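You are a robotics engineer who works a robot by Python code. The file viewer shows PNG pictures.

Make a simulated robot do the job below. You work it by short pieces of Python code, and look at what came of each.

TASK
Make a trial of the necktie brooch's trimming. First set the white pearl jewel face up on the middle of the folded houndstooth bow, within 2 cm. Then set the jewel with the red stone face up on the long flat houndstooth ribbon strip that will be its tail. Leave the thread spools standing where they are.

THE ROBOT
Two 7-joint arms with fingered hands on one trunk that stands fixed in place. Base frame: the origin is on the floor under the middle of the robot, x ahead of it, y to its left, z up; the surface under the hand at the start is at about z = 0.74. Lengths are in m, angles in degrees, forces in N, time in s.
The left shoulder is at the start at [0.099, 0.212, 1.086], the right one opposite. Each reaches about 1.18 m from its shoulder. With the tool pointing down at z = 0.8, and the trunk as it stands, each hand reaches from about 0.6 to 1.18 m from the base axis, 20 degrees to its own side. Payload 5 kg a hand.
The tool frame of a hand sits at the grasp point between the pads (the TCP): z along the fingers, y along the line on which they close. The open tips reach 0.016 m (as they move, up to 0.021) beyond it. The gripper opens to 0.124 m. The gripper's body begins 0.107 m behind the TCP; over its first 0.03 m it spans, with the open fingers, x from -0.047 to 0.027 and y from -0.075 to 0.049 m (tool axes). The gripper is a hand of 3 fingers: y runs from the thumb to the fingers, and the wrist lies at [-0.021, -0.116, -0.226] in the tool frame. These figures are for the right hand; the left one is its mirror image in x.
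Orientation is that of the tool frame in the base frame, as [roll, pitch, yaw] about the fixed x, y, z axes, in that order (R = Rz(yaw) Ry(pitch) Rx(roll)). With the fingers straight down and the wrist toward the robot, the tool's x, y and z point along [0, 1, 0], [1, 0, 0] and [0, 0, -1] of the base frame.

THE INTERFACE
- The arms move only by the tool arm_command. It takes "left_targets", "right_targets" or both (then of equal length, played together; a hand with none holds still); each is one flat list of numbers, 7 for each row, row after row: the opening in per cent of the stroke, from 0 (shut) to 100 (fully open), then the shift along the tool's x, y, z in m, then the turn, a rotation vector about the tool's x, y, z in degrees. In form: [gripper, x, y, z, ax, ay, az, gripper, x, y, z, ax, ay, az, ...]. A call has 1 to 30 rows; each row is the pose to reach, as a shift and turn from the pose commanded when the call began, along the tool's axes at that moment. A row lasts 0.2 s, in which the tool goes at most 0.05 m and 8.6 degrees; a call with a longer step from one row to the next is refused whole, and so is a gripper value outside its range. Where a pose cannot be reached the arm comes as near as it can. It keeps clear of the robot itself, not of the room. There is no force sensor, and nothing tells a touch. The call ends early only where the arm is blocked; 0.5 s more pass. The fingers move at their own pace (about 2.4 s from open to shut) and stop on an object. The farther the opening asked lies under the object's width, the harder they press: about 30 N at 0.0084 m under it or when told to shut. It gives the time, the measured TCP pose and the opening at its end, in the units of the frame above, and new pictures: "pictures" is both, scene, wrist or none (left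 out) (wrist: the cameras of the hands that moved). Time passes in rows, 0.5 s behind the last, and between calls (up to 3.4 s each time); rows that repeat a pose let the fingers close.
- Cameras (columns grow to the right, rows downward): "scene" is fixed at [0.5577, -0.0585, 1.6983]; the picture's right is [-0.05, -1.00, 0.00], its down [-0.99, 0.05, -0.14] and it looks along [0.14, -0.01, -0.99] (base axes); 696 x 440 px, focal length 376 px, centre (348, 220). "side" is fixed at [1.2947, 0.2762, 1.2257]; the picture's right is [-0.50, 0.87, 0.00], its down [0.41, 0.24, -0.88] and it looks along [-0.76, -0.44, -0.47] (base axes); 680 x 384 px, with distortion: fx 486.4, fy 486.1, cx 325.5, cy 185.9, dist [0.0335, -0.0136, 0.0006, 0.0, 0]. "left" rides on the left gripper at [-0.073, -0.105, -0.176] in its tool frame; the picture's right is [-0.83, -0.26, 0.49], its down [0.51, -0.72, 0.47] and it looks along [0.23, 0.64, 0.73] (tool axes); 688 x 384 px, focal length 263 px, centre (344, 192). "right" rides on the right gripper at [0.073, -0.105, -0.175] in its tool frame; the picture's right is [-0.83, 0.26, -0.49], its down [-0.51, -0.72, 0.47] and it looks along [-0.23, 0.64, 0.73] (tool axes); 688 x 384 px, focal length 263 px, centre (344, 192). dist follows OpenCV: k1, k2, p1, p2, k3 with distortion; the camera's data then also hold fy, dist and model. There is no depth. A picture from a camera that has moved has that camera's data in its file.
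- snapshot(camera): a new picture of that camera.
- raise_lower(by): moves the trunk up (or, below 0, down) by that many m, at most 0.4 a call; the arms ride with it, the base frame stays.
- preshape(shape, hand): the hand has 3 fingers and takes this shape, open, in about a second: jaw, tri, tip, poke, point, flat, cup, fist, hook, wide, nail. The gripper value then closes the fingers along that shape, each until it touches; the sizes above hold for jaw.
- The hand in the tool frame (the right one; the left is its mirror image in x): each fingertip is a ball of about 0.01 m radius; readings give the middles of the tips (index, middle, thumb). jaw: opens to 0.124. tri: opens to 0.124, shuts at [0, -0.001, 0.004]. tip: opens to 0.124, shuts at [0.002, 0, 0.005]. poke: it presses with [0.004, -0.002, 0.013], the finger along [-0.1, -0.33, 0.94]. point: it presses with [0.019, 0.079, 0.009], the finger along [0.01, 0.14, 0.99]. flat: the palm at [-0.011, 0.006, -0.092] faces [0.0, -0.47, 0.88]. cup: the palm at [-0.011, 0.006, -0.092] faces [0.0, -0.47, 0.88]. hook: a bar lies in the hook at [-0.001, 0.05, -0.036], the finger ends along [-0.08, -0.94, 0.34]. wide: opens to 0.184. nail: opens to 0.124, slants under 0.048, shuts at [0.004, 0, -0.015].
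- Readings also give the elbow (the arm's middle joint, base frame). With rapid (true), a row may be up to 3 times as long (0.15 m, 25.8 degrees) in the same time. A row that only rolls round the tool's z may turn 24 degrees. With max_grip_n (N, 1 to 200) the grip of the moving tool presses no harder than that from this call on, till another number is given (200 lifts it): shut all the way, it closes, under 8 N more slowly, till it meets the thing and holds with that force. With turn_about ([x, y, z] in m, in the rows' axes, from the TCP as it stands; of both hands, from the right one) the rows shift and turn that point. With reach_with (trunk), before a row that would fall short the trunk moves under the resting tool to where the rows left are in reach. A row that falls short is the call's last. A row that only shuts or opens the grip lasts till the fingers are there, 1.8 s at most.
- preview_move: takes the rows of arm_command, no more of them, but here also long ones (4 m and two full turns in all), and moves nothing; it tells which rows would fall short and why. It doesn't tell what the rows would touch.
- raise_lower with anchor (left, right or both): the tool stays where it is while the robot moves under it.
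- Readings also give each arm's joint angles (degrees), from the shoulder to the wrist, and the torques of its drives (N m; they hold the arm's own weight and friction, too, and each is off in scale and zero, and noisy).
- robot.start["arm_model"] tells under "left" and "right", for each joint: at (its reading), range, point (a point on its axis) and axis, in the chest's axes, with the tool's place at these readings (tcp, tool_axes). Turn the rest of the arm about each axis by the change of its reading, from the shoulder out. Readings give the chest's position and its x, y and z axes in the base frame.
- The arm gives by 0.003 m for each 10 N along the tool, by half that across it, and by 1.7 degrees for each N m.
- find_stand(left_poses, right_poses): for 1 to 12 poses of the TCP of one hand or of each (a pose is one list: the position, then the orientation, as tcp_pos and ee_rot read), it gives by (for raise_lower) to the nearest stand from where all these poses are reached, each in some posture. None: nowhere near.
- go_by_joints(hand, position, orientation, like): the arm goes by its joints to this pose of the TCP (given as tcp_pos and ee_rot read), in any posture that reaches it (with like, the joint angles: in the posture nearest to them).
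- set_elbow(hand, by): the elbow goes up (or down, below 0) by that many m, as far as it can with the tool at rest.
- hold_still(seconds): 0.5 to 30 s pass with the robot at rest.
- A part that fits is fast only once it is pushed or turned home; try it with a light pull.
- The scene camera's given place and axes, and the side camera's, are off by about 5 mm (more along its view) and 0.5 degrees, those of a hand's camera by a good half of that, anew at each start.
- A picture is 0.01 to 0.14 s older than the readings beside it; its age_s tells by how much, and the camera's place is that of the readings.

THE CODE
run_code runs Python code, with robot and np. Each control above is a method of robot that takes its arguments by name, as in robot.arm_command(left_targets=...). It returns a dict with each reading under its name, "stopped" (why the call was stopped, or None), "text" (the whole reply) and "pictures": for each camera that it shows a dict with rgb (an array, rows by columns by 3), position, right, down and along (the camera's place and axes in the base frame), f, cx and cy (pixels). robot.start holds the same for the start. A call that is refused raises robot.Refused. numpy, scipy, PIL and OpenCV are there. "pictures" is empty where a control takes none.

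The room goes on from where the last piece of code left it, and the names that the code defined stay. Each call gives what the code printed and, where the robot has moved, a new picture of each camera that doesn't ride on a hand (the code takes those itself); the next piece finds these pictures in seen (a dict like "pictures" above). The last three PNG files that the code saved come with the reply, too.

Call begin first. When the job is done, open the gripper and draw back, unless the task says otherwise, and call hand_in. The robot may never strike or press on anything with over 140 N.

Request:
begin()

```text
The code runs in /workdir/runs/start0.
time_s: 0.0
left_tcp_pos: [0.7111, 0.2299, 0.9912]
left_ee_rot: [180.0, 0.0, 90.0]
left_width: 0.1234
left_shape: jaw
left_fingertips: [[-0.0086, 0.0713, 0.0041], [0.0155, 0.0712, 0.0055], [-0.0002, -0.0718, 0.0026]]
left_joint angles: [90.3, 38.0, -23.1, 121.3, 46.5, -115.2, 40.2]
left_joint torques: [37.97, 8.45, 11.91, 1.62, -1.17, 1.14, 0.04]
left_elbow: [0.4312, 0.4952, 0.886]
right_tcp_pos: [0.64, -0.3431, 1.0369]
right_ee_rot: [-180.0, 0.1, 90.1]
right_width: 0.1238
right_shape: jaw
right_fingertips: [[0.0093, 0.0711, 0.004], [-0.0154, 0.0717, 0.0048], [-0.0008, -0.0715, 0.0015]]
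right_joint angles: [27.7, 120.0, 18.0, 125.7, 90.0, -52.9, 52.1]
right_joint torques: [19.53, 23.12, 14.69, -11.25, -0.98, 1.12, 0.11]
right_elbow: [0.1686, -0.6208, 1.3272]
trunk travel left (down, up): [-0.275, 0.288]
chest position: [0.0836, -0.0001, 1.0984]
chest axes: [[0.8074, 0.0, -0.59], [0.0, 1.0, 0.0], [0.59, 0.0, 0.8074]]
at 0 s; pictures: scene, side
```

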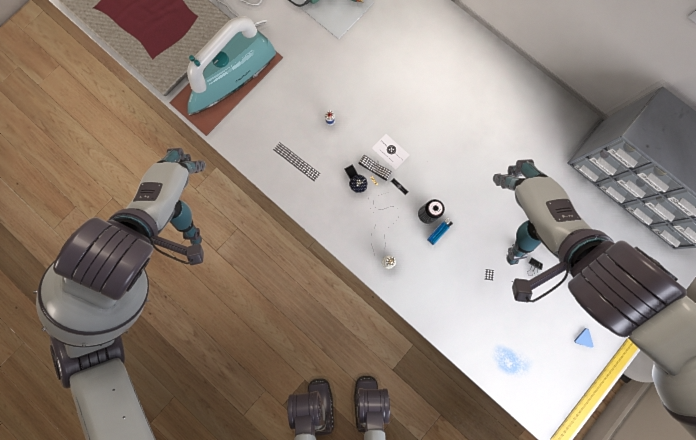

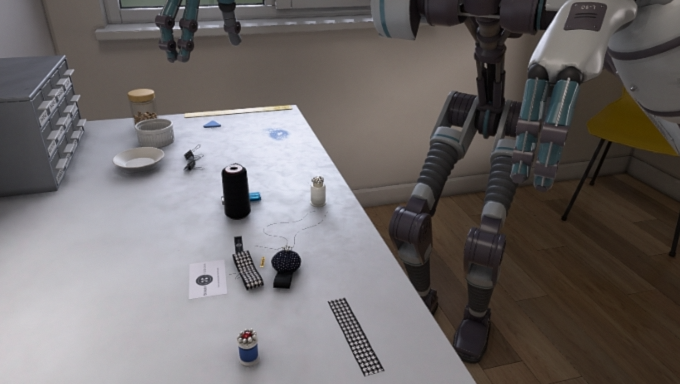

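```python
from PIL import Image
import cv2
print(robot.start.keys())
for k,v in robot.start['pictures'].items():
    print(k,{a:(b if a!='rgb' else b.shape) for a,b in v.items()})
P=robot.start['pictures']
def crop(im,x0,y0,x1,y1,s,name):
    I=Image.fromarray(im[y0:y1,x0:x1]).resize(((x1-x0)*s,(y1-y0)*s),Image.BICUBIC); I.save(name)
crop(P['scene']['rgb'],260,90,480,290,5,'a.png')
crop(P['side']['rgb'],170,140,410,384,4,'b.png')
print(robot.start['arm_model'])
```

```text
dict_keys(['stopped', 'text', 'time_s', 'left_tcp_pos', 'left_ee_rot', 'left_width', 'left_shape', 'left_fingertips', 'left_joint angles', 'left_joint torques', 'left_elbow', 'right_tcp_pos', 'right_ee_rot', 'right_width', 'right_shape', 'right_fingertips', 'right_joint angles', 'right_joint torques', 'right_elbow', 'trunk travel left (down, up)', 'chest position', 'chest axes', 'pictures', 'arm_model'])
scene {'position': array([ 0.5577, -0.0585,  1.6983]), 'right': array([-0.0543, -0.9985,  0.    ]), 'down': array([-0.9893,  0.0538, -0.1353]), 'along': array([ 0.1351, -0.0073, -0.9908]), 'f': 375.9, 'cx': 348.0, 'cy': 220.0, 'age_s': 0.078, 'rgb': (440, 696, 3)}
right {'position': array([ 0.5358, -0.269 ,  1.2113]), 'right': array([ 0.265 , -0.8302,  0.4904]), 'down': array([-0.722 , -0.508 , -0.4696]), 'along': array([ 0.6391, -0.2297, -0.7341]), 'f': 262.6, 'cx': 344.0, 'cy': 192.0, 'age_s': 0.042, 'rgb': (384, 688, 3)}
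left {'position': array([0.6058, 0.1553, 1.1671]), 'right': array([-0.2616, -0.8303, -0.4922]), 'down': array([-0.7225,  0.5065, -0.4705]), 'along': array([ 0.6399,  0.2325, -0.7324]), 'f': 262.6, 'cx': 344.0, 'cy': 192.0, 'age_s': 0.03, 'rgb': (384, 688, 3)}
side {'position': array([1.2947, 0.2762, 1.2257]), 'right': array([-0.4991,  0.8666,  0.    ]), 'down': array([ 0.4105,  0.2364, -0.8807]), 'along': array([-0.7632, -0.4395, -0.4737]), 'f': 486.4, 'cx': 325.5, 'cy': 185.9, 'fy': 486.1, 'dist': array([ 0.0335, -0.0136,  0.0006,  0.    ,  0.    ]), 'model': 'radial', 'age_s': 0.055, 'rgb': (384, 680, 3)}
{'left': {'at': [90.25, 38.03, -23.05, 121.27, 46.54, -115.17, 40.16], 'range': [[-66.0, 170.0], [-23.0, 147.0], [-147.0, 147.0], [2.0, 144.0], [-164.0, 164.0], [-115.0, 115.0], [-172.0, 172.0]], 'point': [[0.02, 0.1279, 0.0], [0.02, 0.2117, 0.0], [0.133, 0.3001, 0.0005], [0.4054, 0.4954, 0.0347], [0.4048, 0.4261, 0.163], [0.343, 0.2509, 0.3989], [0.3956, 0.2509, 0.383]], 'axis': [[0.0, -1.0, 0.0], [-0.0044, 0.0, 1.0], [-0.7877, -0.616, -0.0035], [0.5685, -0.7248, -0.3891], [0.2061, 0.5834, -0.7856], [-0.187, -0.7646, -0.6168], [-0.957, -0.0001, 0.2902]], 'slides': [False, False, False, False, False, False, False], 'tcp': [0.5694, 0.2295, 0.2851], 'tool_axes': [[-0.0003, 1.0, -0.0005], [0.8077, 0.0005, 0.5896], [0.5896, -0.0002, -0.8077]]}, 'right': {'at': [27.74, 119.98, 17.97, 125.66, 89.97, -52.92, 52.12], 'range': [[-66.0, 170.0], [-23.0, 147.0], [-147.0, 147.0], [2.0, 144.0], [-164.0, 164.0], [-115.0, 115.0], [-172.0, 172.0]], 'point': [[0.02, -0.128, 0.0], [0.02, -0.2117, 0.0], [-0.0134, -0.3361, 0.0635], [-0.0655, -0.6206, 0.236], [0.0443, -0.5536, 0.3046], [0.2601, -0.3643, 0.3929], [0.3127, -0.3643, 0.377]], 'axis': [[0.0, -1.0, 0.0], [-0.8851, 0.0, -0.4655],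 [-0.2326, -0.8662, 0.4423], [-0.6566, 0.4753, 0.5857], [0.7186, 0.6303, 0.294], [0.229, -0.6136, 0.7556], [0.9571, 0.0006, -0.2896]], 'slides': [False, False, False, False, False, False, False], 'tcp': [0.4866, -0.3429, 0.2792], 'tool_axes': [[-0.0007, 1.0, -0.0003], [0.8073, 0.0007, 0.5901], [0.5901, 0.0002, -0.8073]]}}
at 0 s; pictures: a.png, b.png
```

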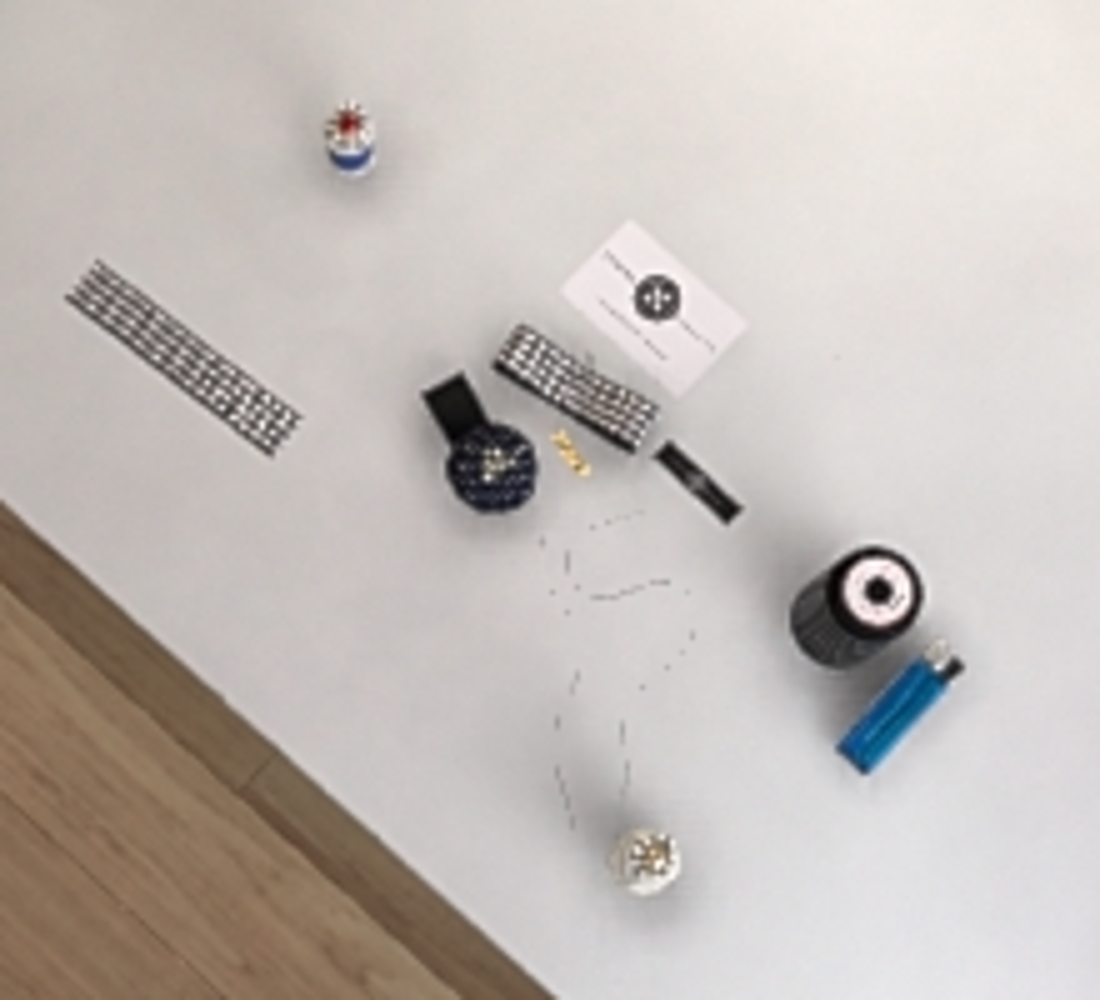

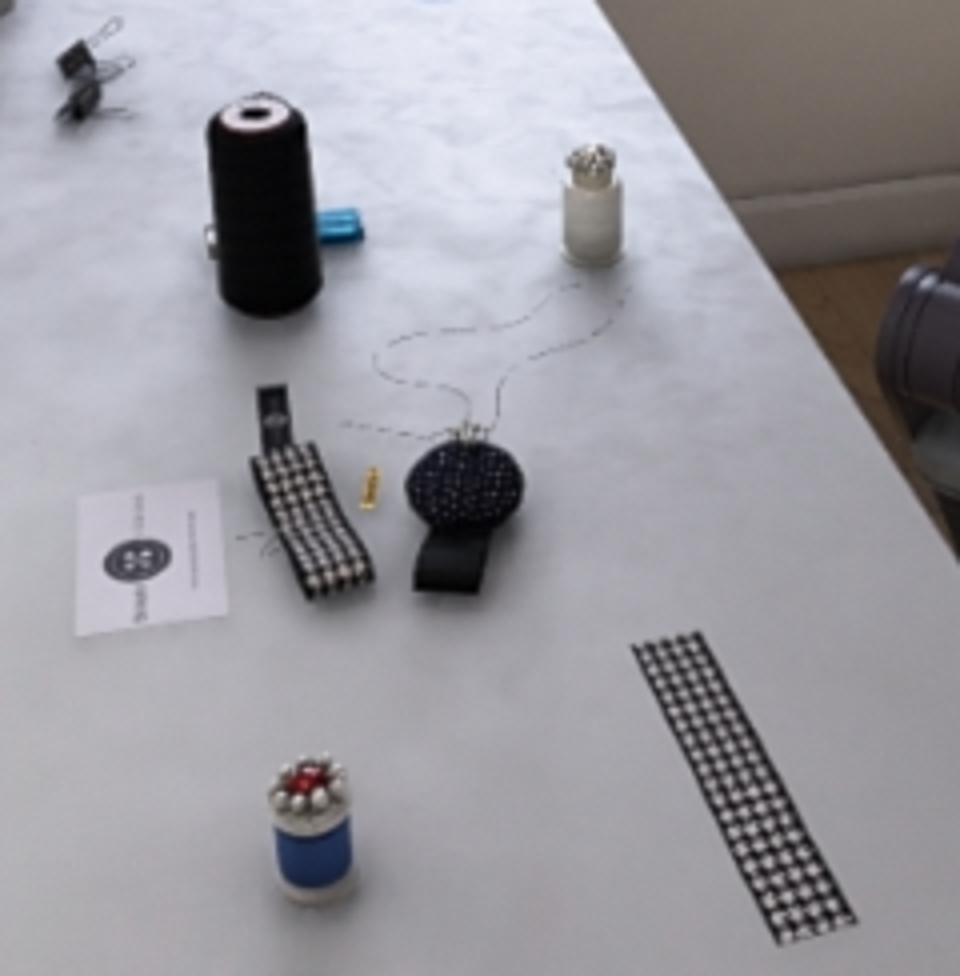

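```python
def ray(c,u,v):
    if 'dist' in c:
        K=np.array([[c['f'],0,c['cx']],[0,c['fy'],c['cy']],[0,0,1]])
        x,y=cv2.undistortPoints(np.array([[[u,v]]],float),K,np.array(c['dist']))[0,0]
    else: x,y=(u-c['cx'])/c['f'],(v-c['cy'])/c['f']
    d=np.array(c['along'])+x*np.array(c['right'])+y*np.array(c['down'])
    return np.array(c['position']),d/np.linalg.norm(d)
def tri(*obs):
    A=np.zeros((3,3));b=np.zeros(3);rs=[]
    for c,u,v in obs:
        p,d=ray(c,u,v);M=np.eye(3)-np.outer(d,d);A+=M;b+=M@p;rs.append((p,M))
    X=np.linalg.solve(A,b)
    return X.round(4),[round(float(np.linalg.norm(M@(X-p))),4) for p,M in rs]
def onz(c,u,v,z):
    p,d=ray(c,u,v);return (p+d*(z-p[2])/d[2]).round(4)
def proj(c,X):
    X=np.array(X,float)-c['position'];z=X@c['along'];x=X@c['right']/z;y=X@c['down']/z
    if 'dist' in c:
        k1,k2,p1,p2,k3=c['dist'];r=x*x+y*y;k=1+k1*r+k2*r*r
        x,y=x*k+2*p1*x*y+p2*(r+2*x*x),y*k+p1*(r+2*y*y)+2*p2*x*y
    return np.array([c['cx']+c['f']*x,c['cy']+c.get('fy',c['f'])*y])
sc=lambda x,y:(P['scene'],260+x/5-.5,90+y/5-.5)
sd=lambda x,y:(P['side'],170+x/4-.5,140+y/4-.5)
for n,a,b in [('red',(349,122),(309,778)),('pearl',(652,853),(591,156)),('strip1',(98,260),(779,945)),('strip2',(66,297),(857,922)),('strip3',(303,419),(631,646)),('strip4',(272,457),(701,630)),('black',(879,590),(255,113)),('card',(657,298),(137,560)),('bow',(577,385),(311,518)),('gold',(571,453),(371,488))]:
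    print(n,tri(sc(*a),sd(*b)))
Image.fromarray(P['left']['rgb']).resize((1376,768)).save('a.png')
Image.fromarray(P['right']['rgb']).resize((1376,768)).save('b.png')
```

```text
red (array([ 0.959 , -0.031 ,  0.7795]), [0.0015, 0.0015])
pearl (array([ 0.5777, -0.158 ,  0.7916]), [0.0025, 0.0025])
strip1 (array([0.9088, 0.1073, 0.7357]), [0.0014, 0.0014])
strip2 (array([0.8892, 0.1247, 0.7362]), [0.0013, 0.0013])
strip3 (array([0.8159, 0.002 , 0.7365]), [0.0013, 0.0013])
strip4 (array([0.796 , 0.0198, 0.7369]), [0.002, 0.002])
black (array([ 0.6919, -0.2668,  0.837 ]), [0.0025, 0.0025])
card (array([ 0.8706, -0.188 ,  0.7384]), [0.0014, 0.0014])
bow (array([ 0.8232, -0.1411,  0.745 ]), [0.0025, 0.0025])
gold (array([ 0.789 , -0.1368,  0.7387]), [0.0019, 0.0019])
at 0 s; pictures: a.png, b.png
```

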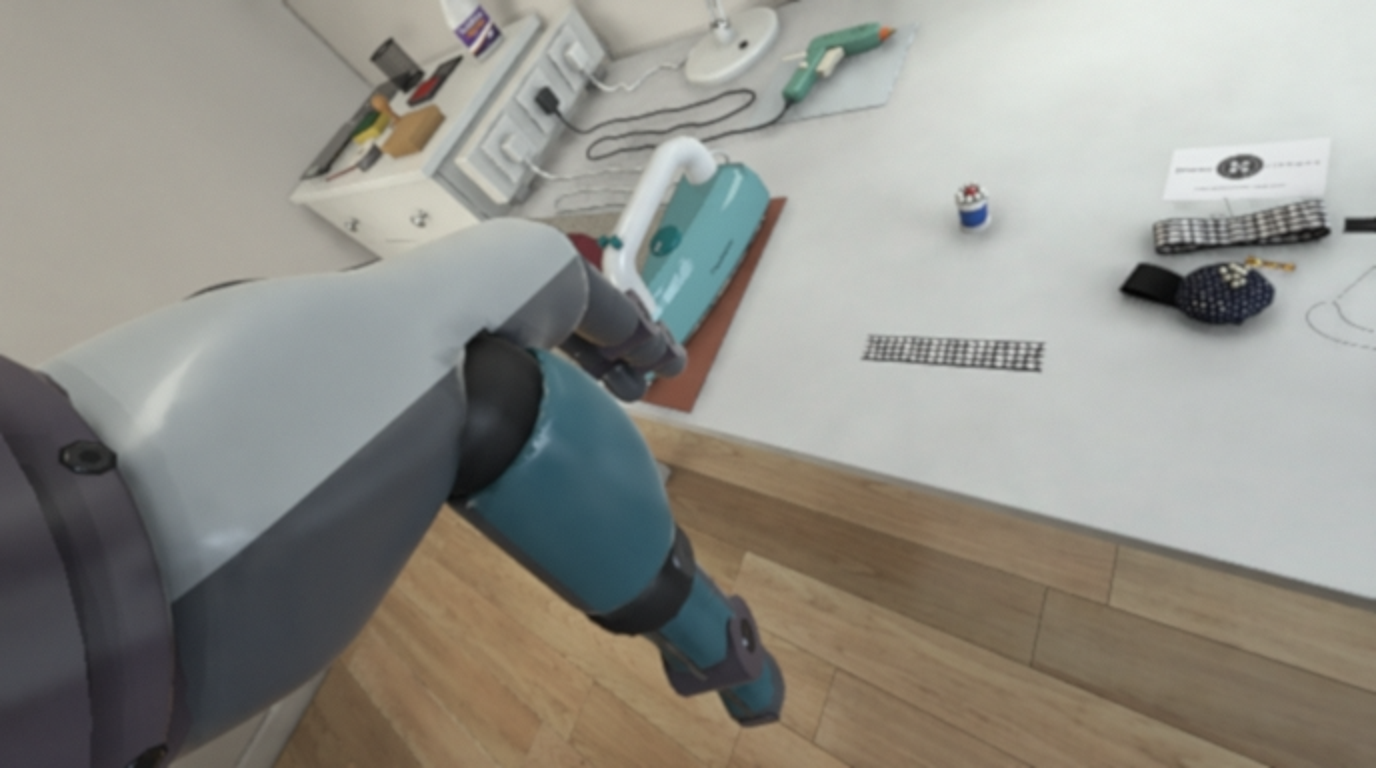

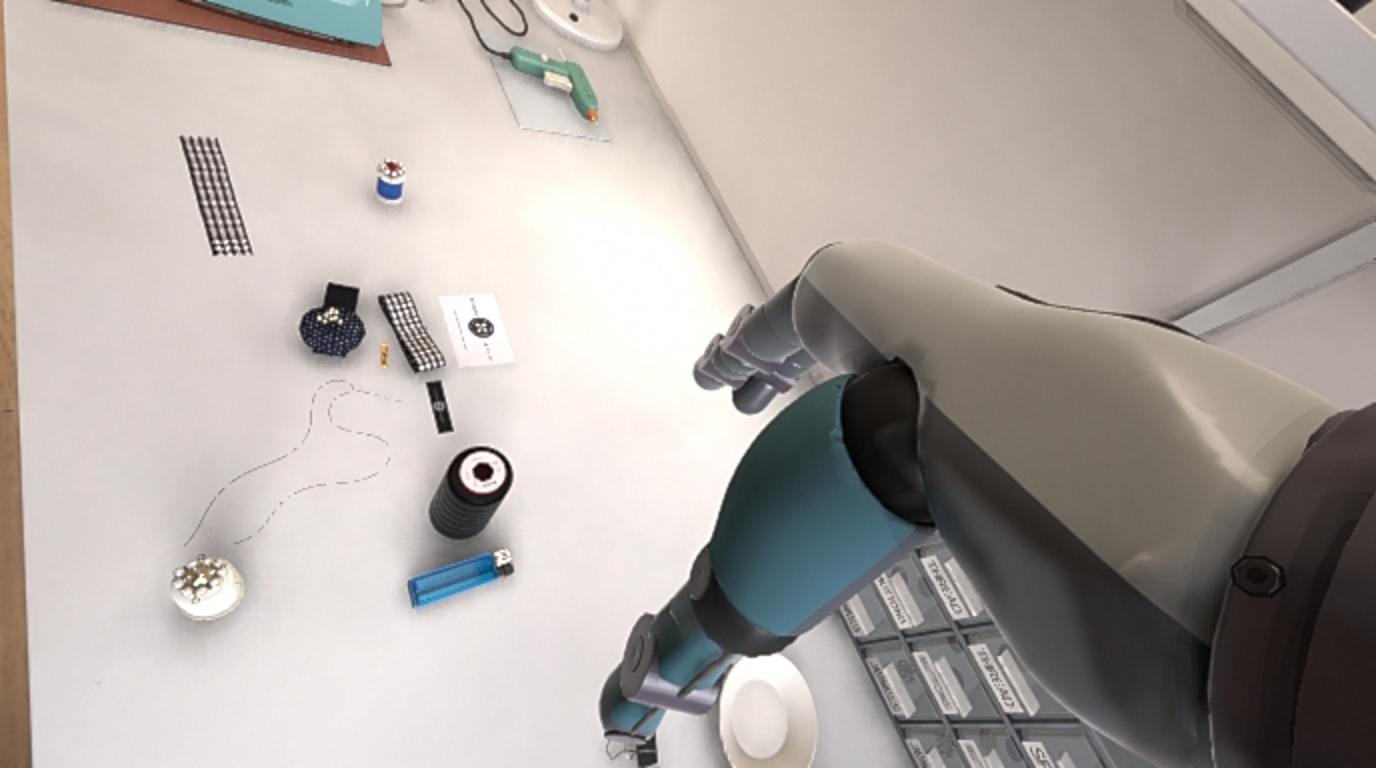

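```python
from scipy.spatial.transform import Rotation as Rot
last=dict(robot.start)
def Rm(e): return Rot.from_euler('xyz',e,degrees=True)
cmd={h:(np.array(last[h+'_tcp_pos']),Rm(last[h+'_ee_rot'])) for h in ('left','right')}
grip={'left':100,'right':100}
def rows_to(h,pos,R=None,g=None,step=0.03,astep=6,n=None):
    p0,R0=cmd[h]
    if R is None:R=R0
    if not isinstance(R,Rot):R=Rm(R)
    d=R0.inv().apply(np.array(pos,float)-p0);rv=(R0.inv()*R).as_rotvec(degrees=True)
    if n is None:n=int(max(1,np.ceil(np.linalg.norm(d)/step),np.ceil(np.linalg.norm(rv)/astep)))
    g=grip[h] if g is None else g
    return [[g,*(d*k/n),*(rv*k/n)] for k in range(1,n+1)],R
def show(r,h):
    print('t',r['time_s'],'stopped',r['stopped'],h,r[h+'_tcp_pos'],r[h+'_ee_rot'],'w',r[h+'_width'],'tips',r[h+'_fingertips'],'q',r[h+'_joint angles'],'elb',r[h+'_elbow'])
def move(h,pos,R=None,g=None,step=0.03,astep=6,pics='wrist',**kw):
    global last
    while True:
        rows,Rt=rows_to(h,pos,R,g,step,astep)
        part=rows[:30]
        r=robot.arm_command(**{h+'_targets':[float(x) for row in part for x in row]},pictures=pics if len(rows)<=30 else 'none',**kw)
        last=r
        if g is not None:grip[h]=g
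        p0,R0=cmd[h]
        cmd[h]=(p0+R0.apply(part[-1][1:4]),R0*Rot.from_rotvec(part[-1][4:7],degrees=True))
        err=np.linalg.norm(np.array(r[h+'_tcp_pos'])-cmd[h][0])
        if r['stopped'] or err>0.006:
            print('PROBLEM',r['text']); sync(h); return r
        if len(rows)<=30:break
    show(r,h);return r
def sync(h): cmd[h]=(np.array(last[h+'_tcp_pos']),Rm(last[h+'_ee_rot']))
def prev(h,pos,R=None):
    rows,_=rows_to(h,pos,R,None,0.05,8)
    r=robot.preview_move(**{h+'_targets':[float(x) for row in rows[:30] for x in row]});print(r['text'])
for yaw in (60,90,120,150):
    print(yaw);prev('right',[0.578,-0.158,0.80],[180,0,yaw])
for yaw in (90,120):
  print(robot.find_stand(right_poses=[[0.578,-0.158,0.79,180,0,yaw],[0.823,-0.141,0.75,180,0,yaw],[0.959,-0.031,0.775,180,0,yaw],[0.852,0.063,0.745,180,0,yaw]])['text'])
```

```text
60
every row is in reach
right fingertips at the last pose, as now bent (base frame): [[0.645, -0.185, 0.796], [0.633, -0.207, 0.795], [0.516, -0.121, 0.798]]
90
every row is in reach
right fingertips at the last pose, as now bent (base frame): [[0.65, -0.148, 0.796], [0.651, -0.173, 0.795], [0.507, -0.157, 0.798]]
120
every row is in reach
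right fingertips at the last pose, as now bent (base frame): [[0.636, -0.114, 0.796], [0.649, -0.135, 0.795], [0.516, -0.193, 0.798]]
150
every row is in reach
right fingertips at the last pose, as now bent (base frame): [[0.606, -0.091, 0.796], [0.629, -0.103, 0.795], [0.543, -0.22, 0.798]]
by: 0.0
by: -0.1
at 0 s; pictures: scene, side
```

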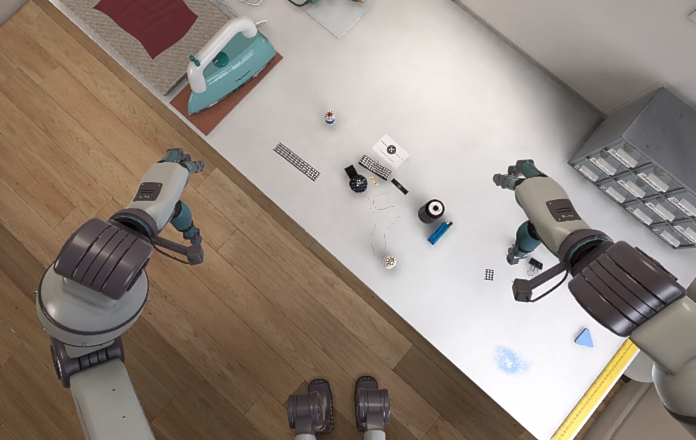

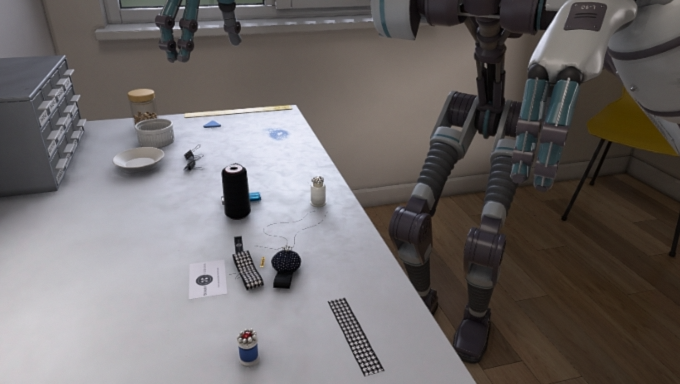

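```python
move('right',[0.59,-0.17,0.98],[180,0,90],pics='none')
r=move('right',[0.585,-0.165,0.86],[180,0,90])
c1=r['pictures']['right']
def zoom(c,X,half=40,s=10,name='a.png'):
    u,v=proj(c,X);x0=int(max(0,u-half));y0=int(max(0,v-half));H,W=c['rgb'].shape[:2]
    x1=min(W,x0+2*half);y1=min(H,y0+2*half)
    Image.fromarray(c['rgb'][y0:y1,x0:x1]).resize(((x1-x0)*s,(y1-y0)*s),Image.LANCZOS).save(name)
    print(name,'origin',x0,y0,'scale',s,'proj',u.round(1),v.round(1))
    return lambda x,y:(c,x0+x/s-.5,y0+y/s-.5)
z1=zoom(c1,[0.578,-0.158,0.78],45,10,'a.png')
Image.fromarray(c1['rgb']).resize((1376,768)).save('b.png')
```

```text
t 1.9 stopped None right [0.5913, -0.171, 0.9791] [179.8, 0.3, 90.0] w 0.1238 tips [[0.0093, 0.0711, 0.004], [-0.0154, 0.0717, 0.0048], [-0.0008, -0.0715, 0.0015]] q [12.3, 135.3, 34.0, 138.5, 77.4, -52.4, 87.8] elb [0.2687, -0.5336, 1.3941]
t 3.4 stopped None right [0.5844, -0.164, 0.8593] [180.0, 0.0, 90.1] w 0.1238 tips [[0.0093, 0.0711, 0.004], [-0.0154, 0.0717, 0.0048], [-0.0008, -0.0715, 0.0015]] q [-5.1, 134.9, 34.5, 141.7, 54.4, -55.7, 103.6] elb [0.3528, -0.5357, 1.3283]
a.png origin 254 232 scale 10 proj 299.7 277.1
at 3 s; pictures: scene, side, a.png, b.png
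```

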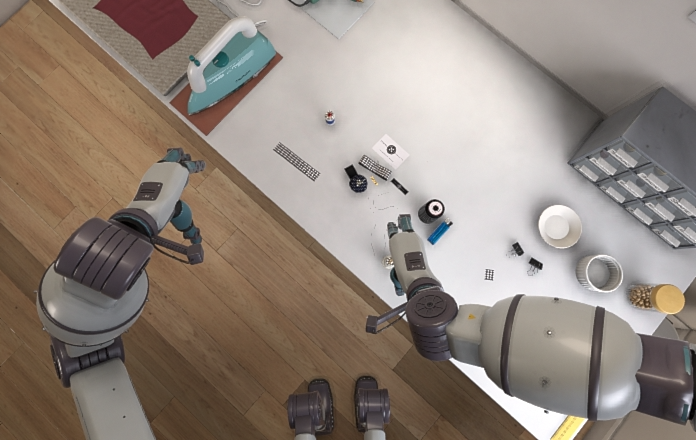

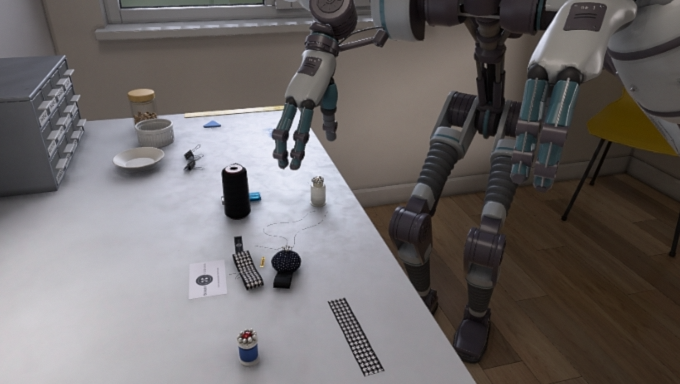

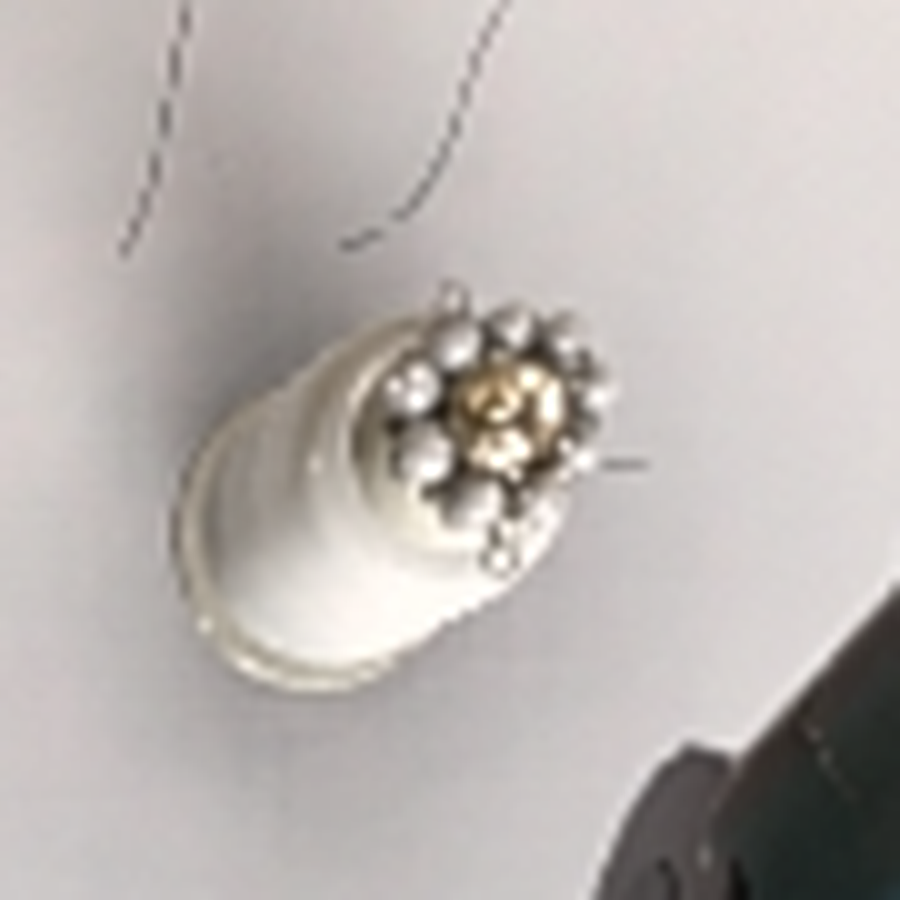

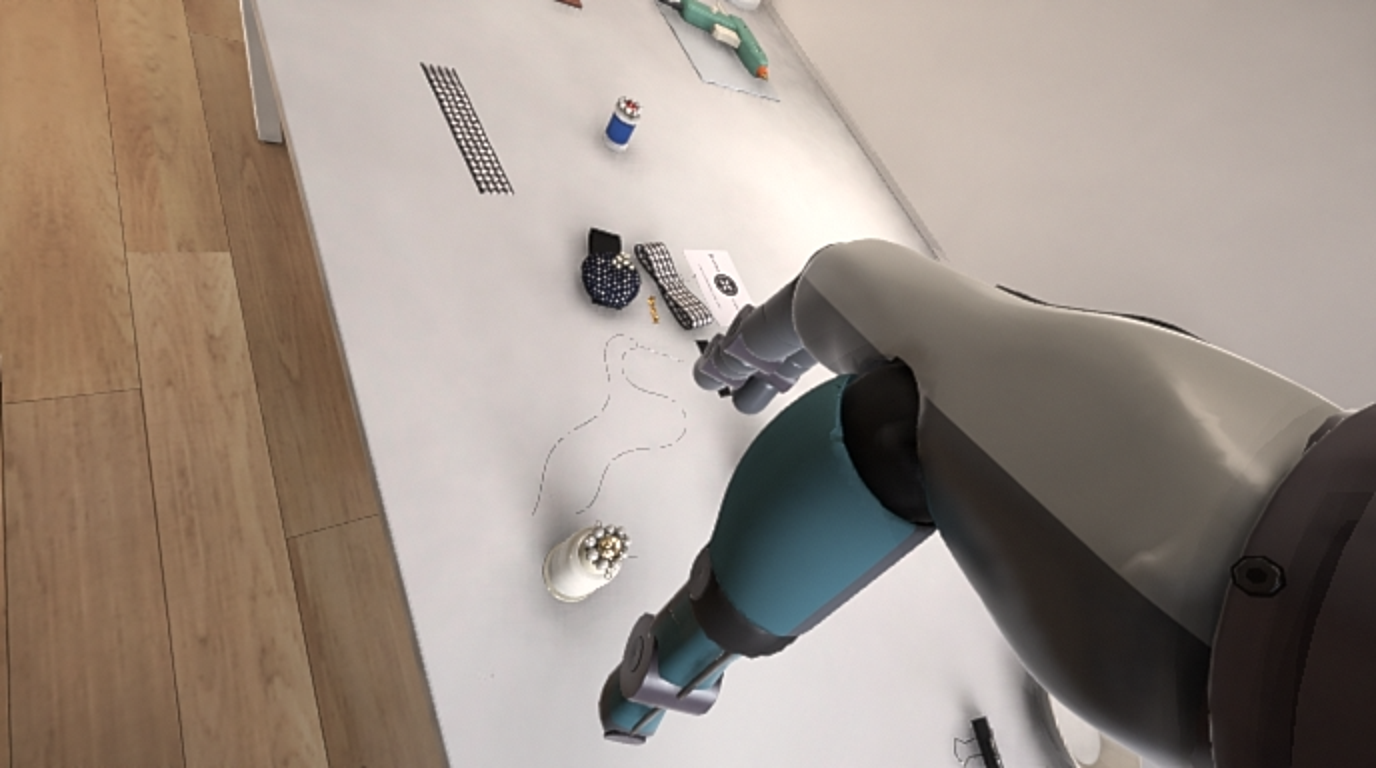

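```python
print(onz(P['scene'],165,100,0.738),onz(P['scene'],535,440,0.738))
r=robot.preshape(shape='nail',hand='right');print(r['text']);last=r
def setg(h,g,n=4,pics='wrist',**kw):
    global last
    r=robot.arm_command(**{h+'_targets':[g,0,0,0,0,0,0]*n},pictures=pics,**kw);grip[h]=g;last=r;show(r,h);return r
ims=[]
for g in (45,36,30,25,20,15):
    r=setg('right',g,2);ims.append(r['pictures']['right'])
Image.fromarray(np.vstack([np.hstack([c['rgb'][170:370,260:460] for c in ims[:3]]),np.hstack([c['rgb'][170:370,260:460] for c in ims[3:]])])).resize((1500,1000),Image.LANCZOS).save('a.png')
```

```text
[1.0414 0.4093 0.738 ] [ 0.1351 -0.4826  0.738 ]
time_s: 4.3
left_tcp_pos: [0.711, 0.2298, 0.9927]
left_ee_rot: [180.0, 0.0, 90.0]
left_width: 0.1234
left_shape: jaw
left_fingertips: [[-0.0086, 0.0713, 0.0041], [0.0155, 0.0712, 0.0055], [-0.0002, -0.0718, 0.0026]]
left_joint angles: [90.3, 38.0, -23.0, 121.3, 46.6, -115.2, 40.2]
left_joint torques: [39.19, 8.23, 11.64, 2.01, -1.14, 1.01, 0.05]
left_elbow: [0.4312, 0.4952, 0.886]
right_tcp_pos: [0.5844, -0.164, 0.8595]
right_ee_rot: [180.0, 0.0, 90.0]
right_width: 0.1189
right_shape: nail
right_fingertips: [[0.0004, 0.0667, 0.0035], [-0.0123, -0.004, -0.0512], [-0.0008, -0.0715, 0.0015]]
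right_joint angles: [-5.1, 134.9, 34.5, 141.6, 54.4, -55.7, 103.6]
right_joint torques: [26.51, 10.16, 12.0, -7.06, -1.23, 0.21, 0.05]
right_elbow: [0.3528, -0.5357, 1.3283]
trunk travel left (down, up): [-0.275, 0.288]
chest position: [0.084, 0.0001, 1.0986]
chest axes: [[0.8071, 0.0, -0.5903], [0.0, 1.0, 0.0], [0.5903, 0.0, 0.8071]]
t 6.6 stopped None right [0.5844, -0.1639, 0.8595] [180.0, 0.0, 90.0] w 0.0551 tips [[0.0022, 0.035, -0.0084], [-0.0129, -0.0045, -0.0574], [0.0022, -0.0354, -0.0085]] q [-5.1, 134.9, 34.5, 141.6, 54.4, -55.7, 103.6] elb [0.3528, -0.5357, 1.3283]
t 7.8 stopped None right [0.5844, -0.164, 0.8595] [180.0, 0.0, 90.0] w 0.0455 tips [[0.0027, 0.0318, -0.0153], [-0.0129, -0.0038, -0.056], [0.0026, -0.0339, -0.0166]] q [-5.1, 134.9, 34.5, 141.6, 54.4, -55.7, 103.6] elb [0.3528, -0.5357, 1.3283]
t 8.9 stopped None right [0.5844, -0.1639, 0.8595] [180.0, 0.0, 90.0] w 0.0363 tips [[0.0052, 0.0292, -0.0138], [-0.0137, -0.0037, -0.0568], [0.0031, -0.0295, -0.0162]] q [-5.1, 134.9, 34.5, 141.6, 54.4, -55.7, 103.6] elb [0.3528, -0.5357, 1.3283]
t 9.9 stopped None right [0.5844, -0.164, 0.8595] [180.0, 0.0, 90.0] w 0.0298 tips [[0.0041, 0.024, -0.0148], [-0.0137, -0.0037, -0.0568], [0.0029, -0.0245, -0.0167]] q [-5.1, 134.9, 34.5, 141.6, 54.4, -55.7, 103.6] elb [0.3528, -0.5357, 1.3283]
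t 10.9 stopped None right [0.5844, -0.164, 0.8595] [180.0, 0.0, 90.0] w 0.0253 tips [[0.0041, 0.0226, -0.015], [-0.0137, -0.0037, -0.0568], [0.003, -0.0242, -0.0163]] q [-5.1, 134.9, 34.5, 141.6, 54.4, -55.7, 103.6] elb [0.3528, -0.5357, 1.3283]
t 11.9 stopped None right [0.5844, -0.164, 0.8595] [180.0, 0.0, 90.0] w 0.0176 tips [[0.0049, 0.019, -0.0151], [-0.0137, -0.0037, -0.0568], [0.0028, -0.0196, -0.0171]] q [-5.1, 134.9, 34.5, 141.6, 54.4, -55.7, 103.6] elb [0.3528, -0.5357, 1.3283]
at 12 s; pictures: scene, side, a.png
```

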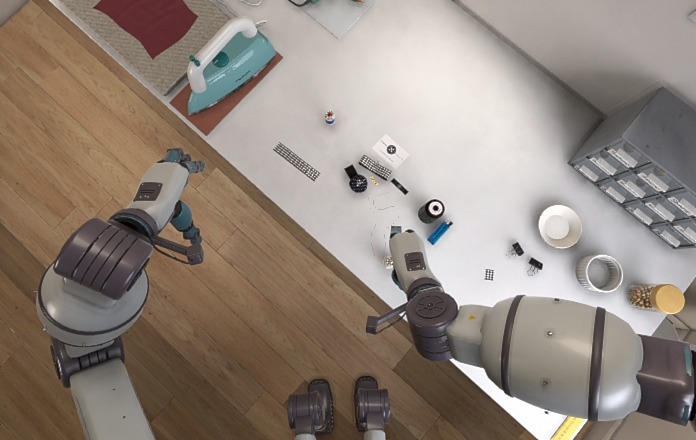

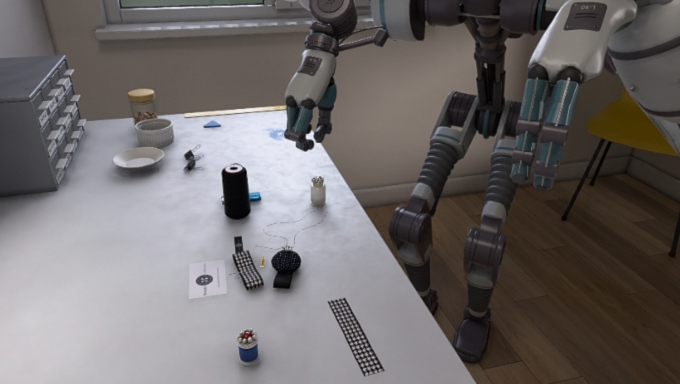

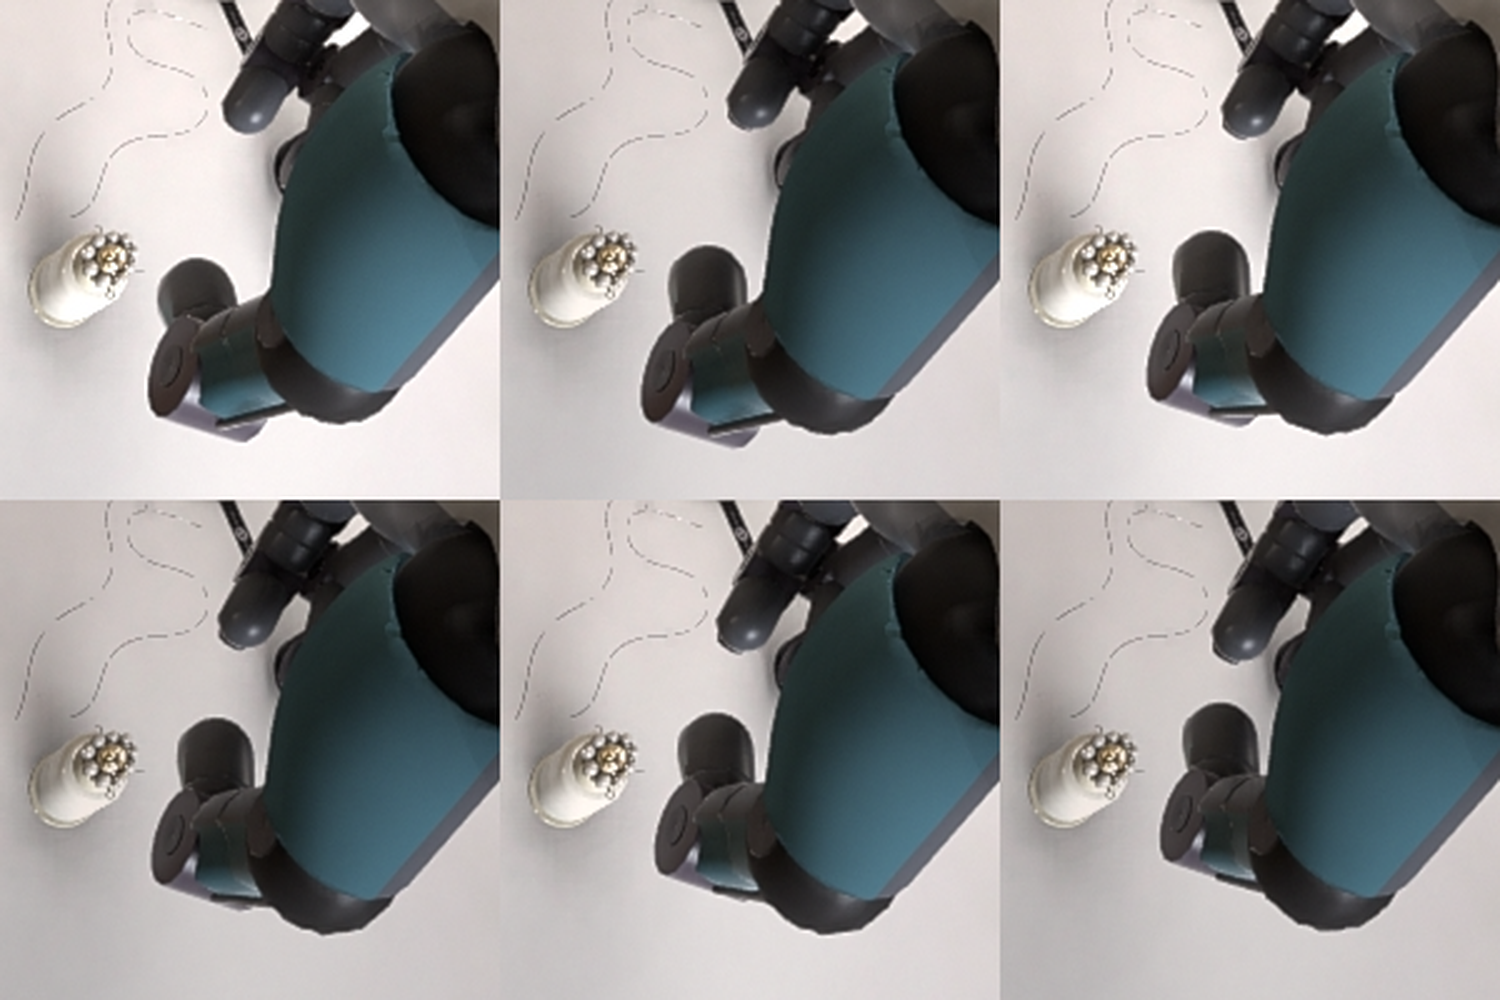

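```python
setg('right',33,2)
views=[c1]
for pos,e in [([0.66,-0.12,0.86],[180,0,90]),([0.58,-0.16,0.83],[180,0,130]),([0.58,-0.16,0.83],[180,0,55])]:
    r=move('right',pos,e); r=robot.snapshot(camera='right'); views.append(r['pictures']['right'])
zs=[zoom(c,[0.578,-0.158,0.78],40,10,n) for c,n in zip(views[1:],['a.png','b.png','c.png'])]
```

```text
t 13.2 stopped None right [0.5844, -0.164, 0.8595] [180.0, 0.0, 90.0] w 0.0403 tips [[0.0036, 0.0297, -0.0143], [-0.0137, -0.0037, -0.0568], [0.0027, -0.031, -0.0159]] q [-5.1, 134.9, 34.5, 141.6, 54.4, -55.7, 103.6] elb [0.3528, -0.5357, 1.3283]
t 14.3 stopped None right [0.6606, -0.1197, 0.8593] [180.0, 0.0, 90.0] w 0.0403 tips [[0.0036, 0.0297, -0.0143], [-0.0137, -0.0037, -0.0568], [0.0027, -0.031, -0.0159]] q [-17.8, 137.7, 48.4, 130.5, 58.9, -59.8, 97.0] elb [0.4138, -0.5133, 1.2874]
t 16.3 stopped None right [0.5803, -0.1597, 0.8303] [179.9, 0.1, 130.0] w 0.0403 tips [[0.0036, 0.0297, -0.0143], [-0.0137, -0.0037, -0.0568], [0.003, -0.0315, -0.0165]] q [-10.5, 123.5, 34.4, 136.3, 62.5, -32.4, 50.0] elb [0.3224, -0.5982, 1.2588]
t 19.3 stopped None right [0.5815, -0.1602, 0.8284] [-179.7, 0.0, 55.2] w 0.0403 tips [[0.0036, 0.0297, -0.0143], [-0.0137, -0.0037, -0.0568], [0.0028, -0.0308, -0.0151]] q [-25.7, 137.8, 54.9, 139.4, 63.0, -88.3, 132.2] elb [0.4368, -0.5129, 1.2416]
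a.png origin 273 336 scale 10 proj 313.9 376.7
b.png origin 275 224 scale 10 proj 315.3 264.2
c.png origin 280 226 scale 10 proj 320.0 266.6
at 19 s; pictures: scene, side, a.png, b.png, c.png
```

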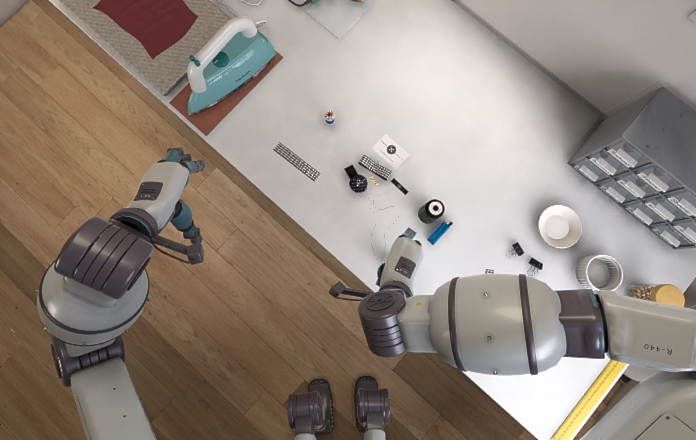

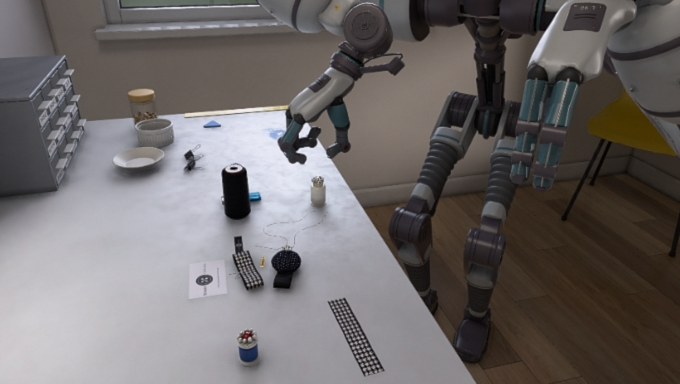

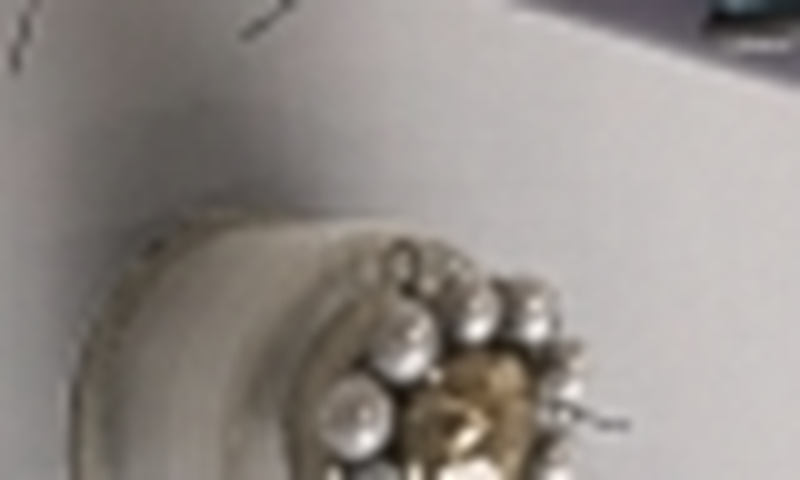

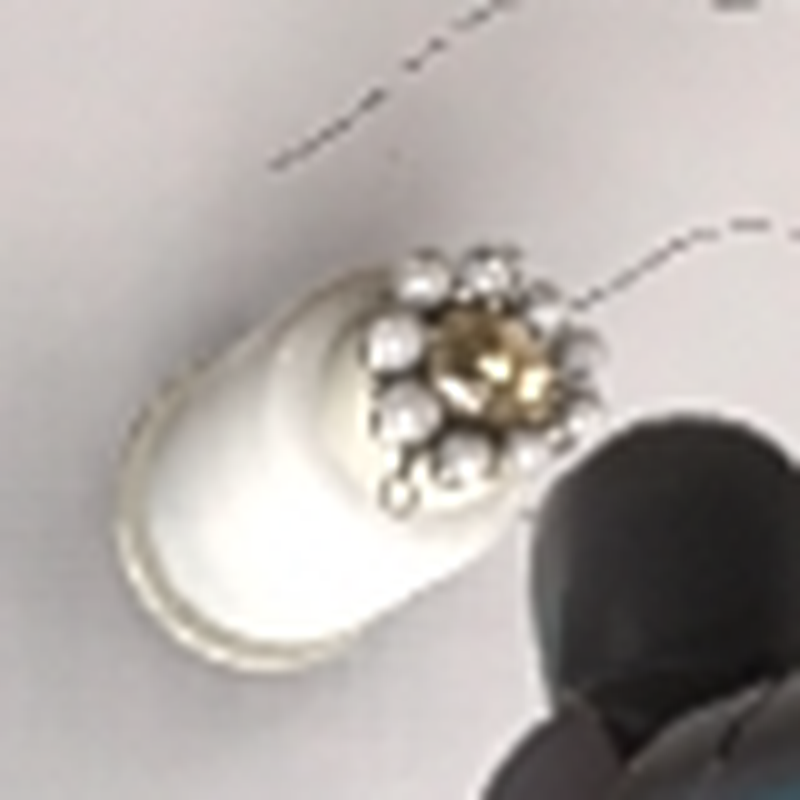

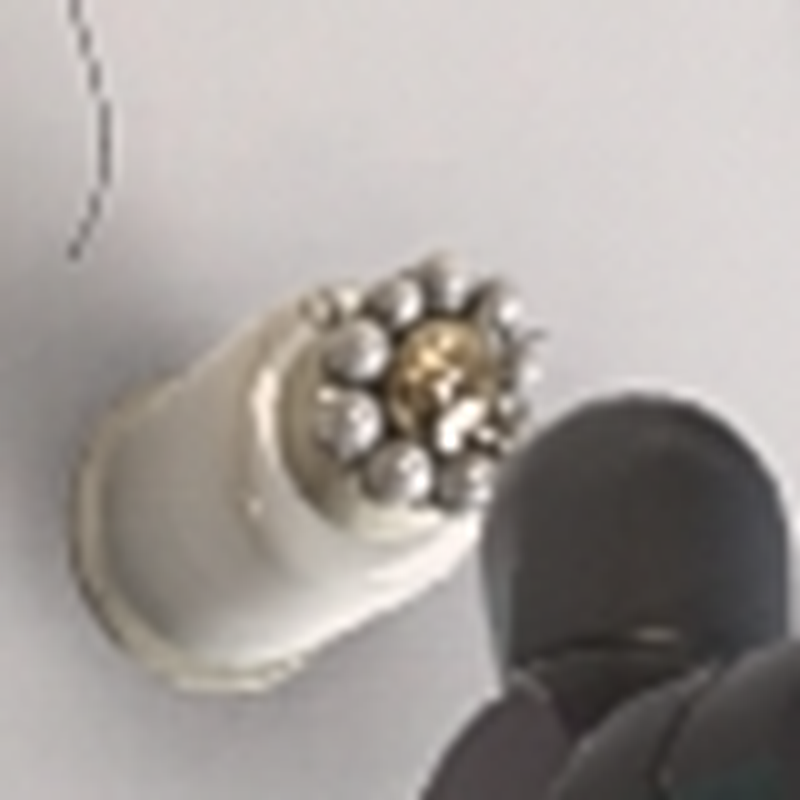

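```python
za,zb,zc=zs
pts={'p0':[z1(457,345),za(405,338),zb(488,272),zc(357,352)],
'p1':[z1(413,390),za(355,415),zb(422,280),zc(347,425)],
'p2':[z1(423,455),zb(393,345),zc(397,478)],
'p3':[z1(472,505),zb(405,412),zc(463,482)],
'p4':[z1(535,500),zb(465,460)],
'p5':[z1(578,460),zb(530,455)],
'p6':[z1(598,395),za(560,385),zb(578,415),zc(500,300)],
'p7':[z1(567,335),za(530,312),zb(578,355),zc(447,280)],
'p8':[z1(513,328),za(470,310),zb(545,305),zc(395,298)],
'l0':[z1(450,298),za(402,265),zc(325,307)],'l1':[z1(498,558),zb(400,495)]}
XX={}
for k,o in pts.items():
    XX[k]=tri(*o)[0];print(k,tri(*o))
print(np.mean([XX['p%d'%i] for i in range(9)],0))
# side-view poses for the left camera
camL=np.array([-0.073,-0.105,-0.176])
def lookpose(cam,target,ttool,roll):
    d=np.array(target)-np.array(cam);d/=np.linalg.norm(d);t=np.array(ttool,float);t/=np.linalg.norm(t)
    R0=Rot.align_vectors([d,[0,0,-1]],[t,[0,-0.5,0.86]],weights=[1e6,1])[0]
    R=Rot.from_rotvec(d*np.radians(roll))*R0
    return np.array(cam)-R.apply(camL),R
for roll in (-90,-60,-30,0,30,60,90,120,150,180):
    p,R=lookpose([0.56,0.11,0.84],[0.578,-0.158,0.785],[-0.3,0.4,0.87],roll)
    e=R.as_euler('xyz',degrees=True)
    print(roll,p.round(3),e.round(0),'wrist',(p+R.apply([0.021,-0.116,-0.226])).round(3),robot.find_stand(left_poses=[[*map(float,p),*map(float,e)]])['text'])
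```

```text
p0 (array([ 0.5824, -0.1498,  0.7926]), [0.0004, 0.0011, 0.0022, 0.0019])
p1 (array([ 0.5765, -0.1478,  0.7919]), [0.0006, 0.0013, 0.0022, 0.0019])
p2 (array([ 0.5724, -0.152 ,  0.7896]), [0.0004, 0.0018, 0.0021])
p3 (array([ 0.5705, -0.1581,  0.7899]), [0.0, 0.0016, 0.0017])
p4 (array([ 0.5748, -0.1646,  0.7892]), [0.001, 0.001])
p5 (array([ 0.5796, -0.1669,  0.7912]), [0.0012, 0.0012])
p6 (array([ 0.5842, -0.165 ,  0.7929]), [0.0004, 0.0019, 0.0021, 0.0015])
p7 (array([ 0.5877, -0.1602,  0.7927]), [0.001, 0.0013, 0.0019, 0.0017])
p8 (array([ 0.5864, -0.1547,  0.7927]), [0.0004, 0.0015, 0.0023, 0.0017])
l0 (array([ 0.5864, -0.1474,  0.7917]), [0.0007, 0.0006, 0.001])
l1 (array([ 0.5698, -0.1645,  0.7847]), [0.001, 0.001])
[ 0.57938889 -0.15767778  0.79141111]
-90 [ 0.564 -0.033  0.676] [-132.   59.  116.] wrist [0.549 0.199 0.781] by: 0.0
-60 [ 0.631 -0.031  0.69 ] [172.  56.  62.] wrist [0.588 0.2   0.789] by: 0.0
-30 [ 0.682 -0.037  0.736] [143.  34.  34.] wrist [0.617 0.197 0.814] by: 0.0
0 [ 0.703 -0.049  0.8  ] [129.   8.  23.] wrist [0.63  0.19  0.851] by: 0.0
30 [ 0.689 -0.063  0.866] [121. -21.  18.] wrist [0.623 0.182 0.888] by: 0.0
60 [ 0.644 -0.076  0.915] [112. -49.  17.] wrist [0.598 0.174 0.917] by: 0.0
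90 [ 0.579 -0.085  0.935] [ 89. -77.  32.] wrist [0.561 0.169 0.929] by: 0.0
120 [ 0.512 -0.086  0.92 ] [-49. -72. 163.] wrist [0.522 0.168 0.921] by: 0.0
150 [ 0.461 -0.08   0.875] [-65. -43. 171.] wrist [0.493 0.172 0.896] by: 0.0
180 [ 0.439 -0.069  0.811] [-73. -15. 169.] wrist [0.48  0.178 0.86 ] by: 0.0
at 19 s; pictures: scene, side
```

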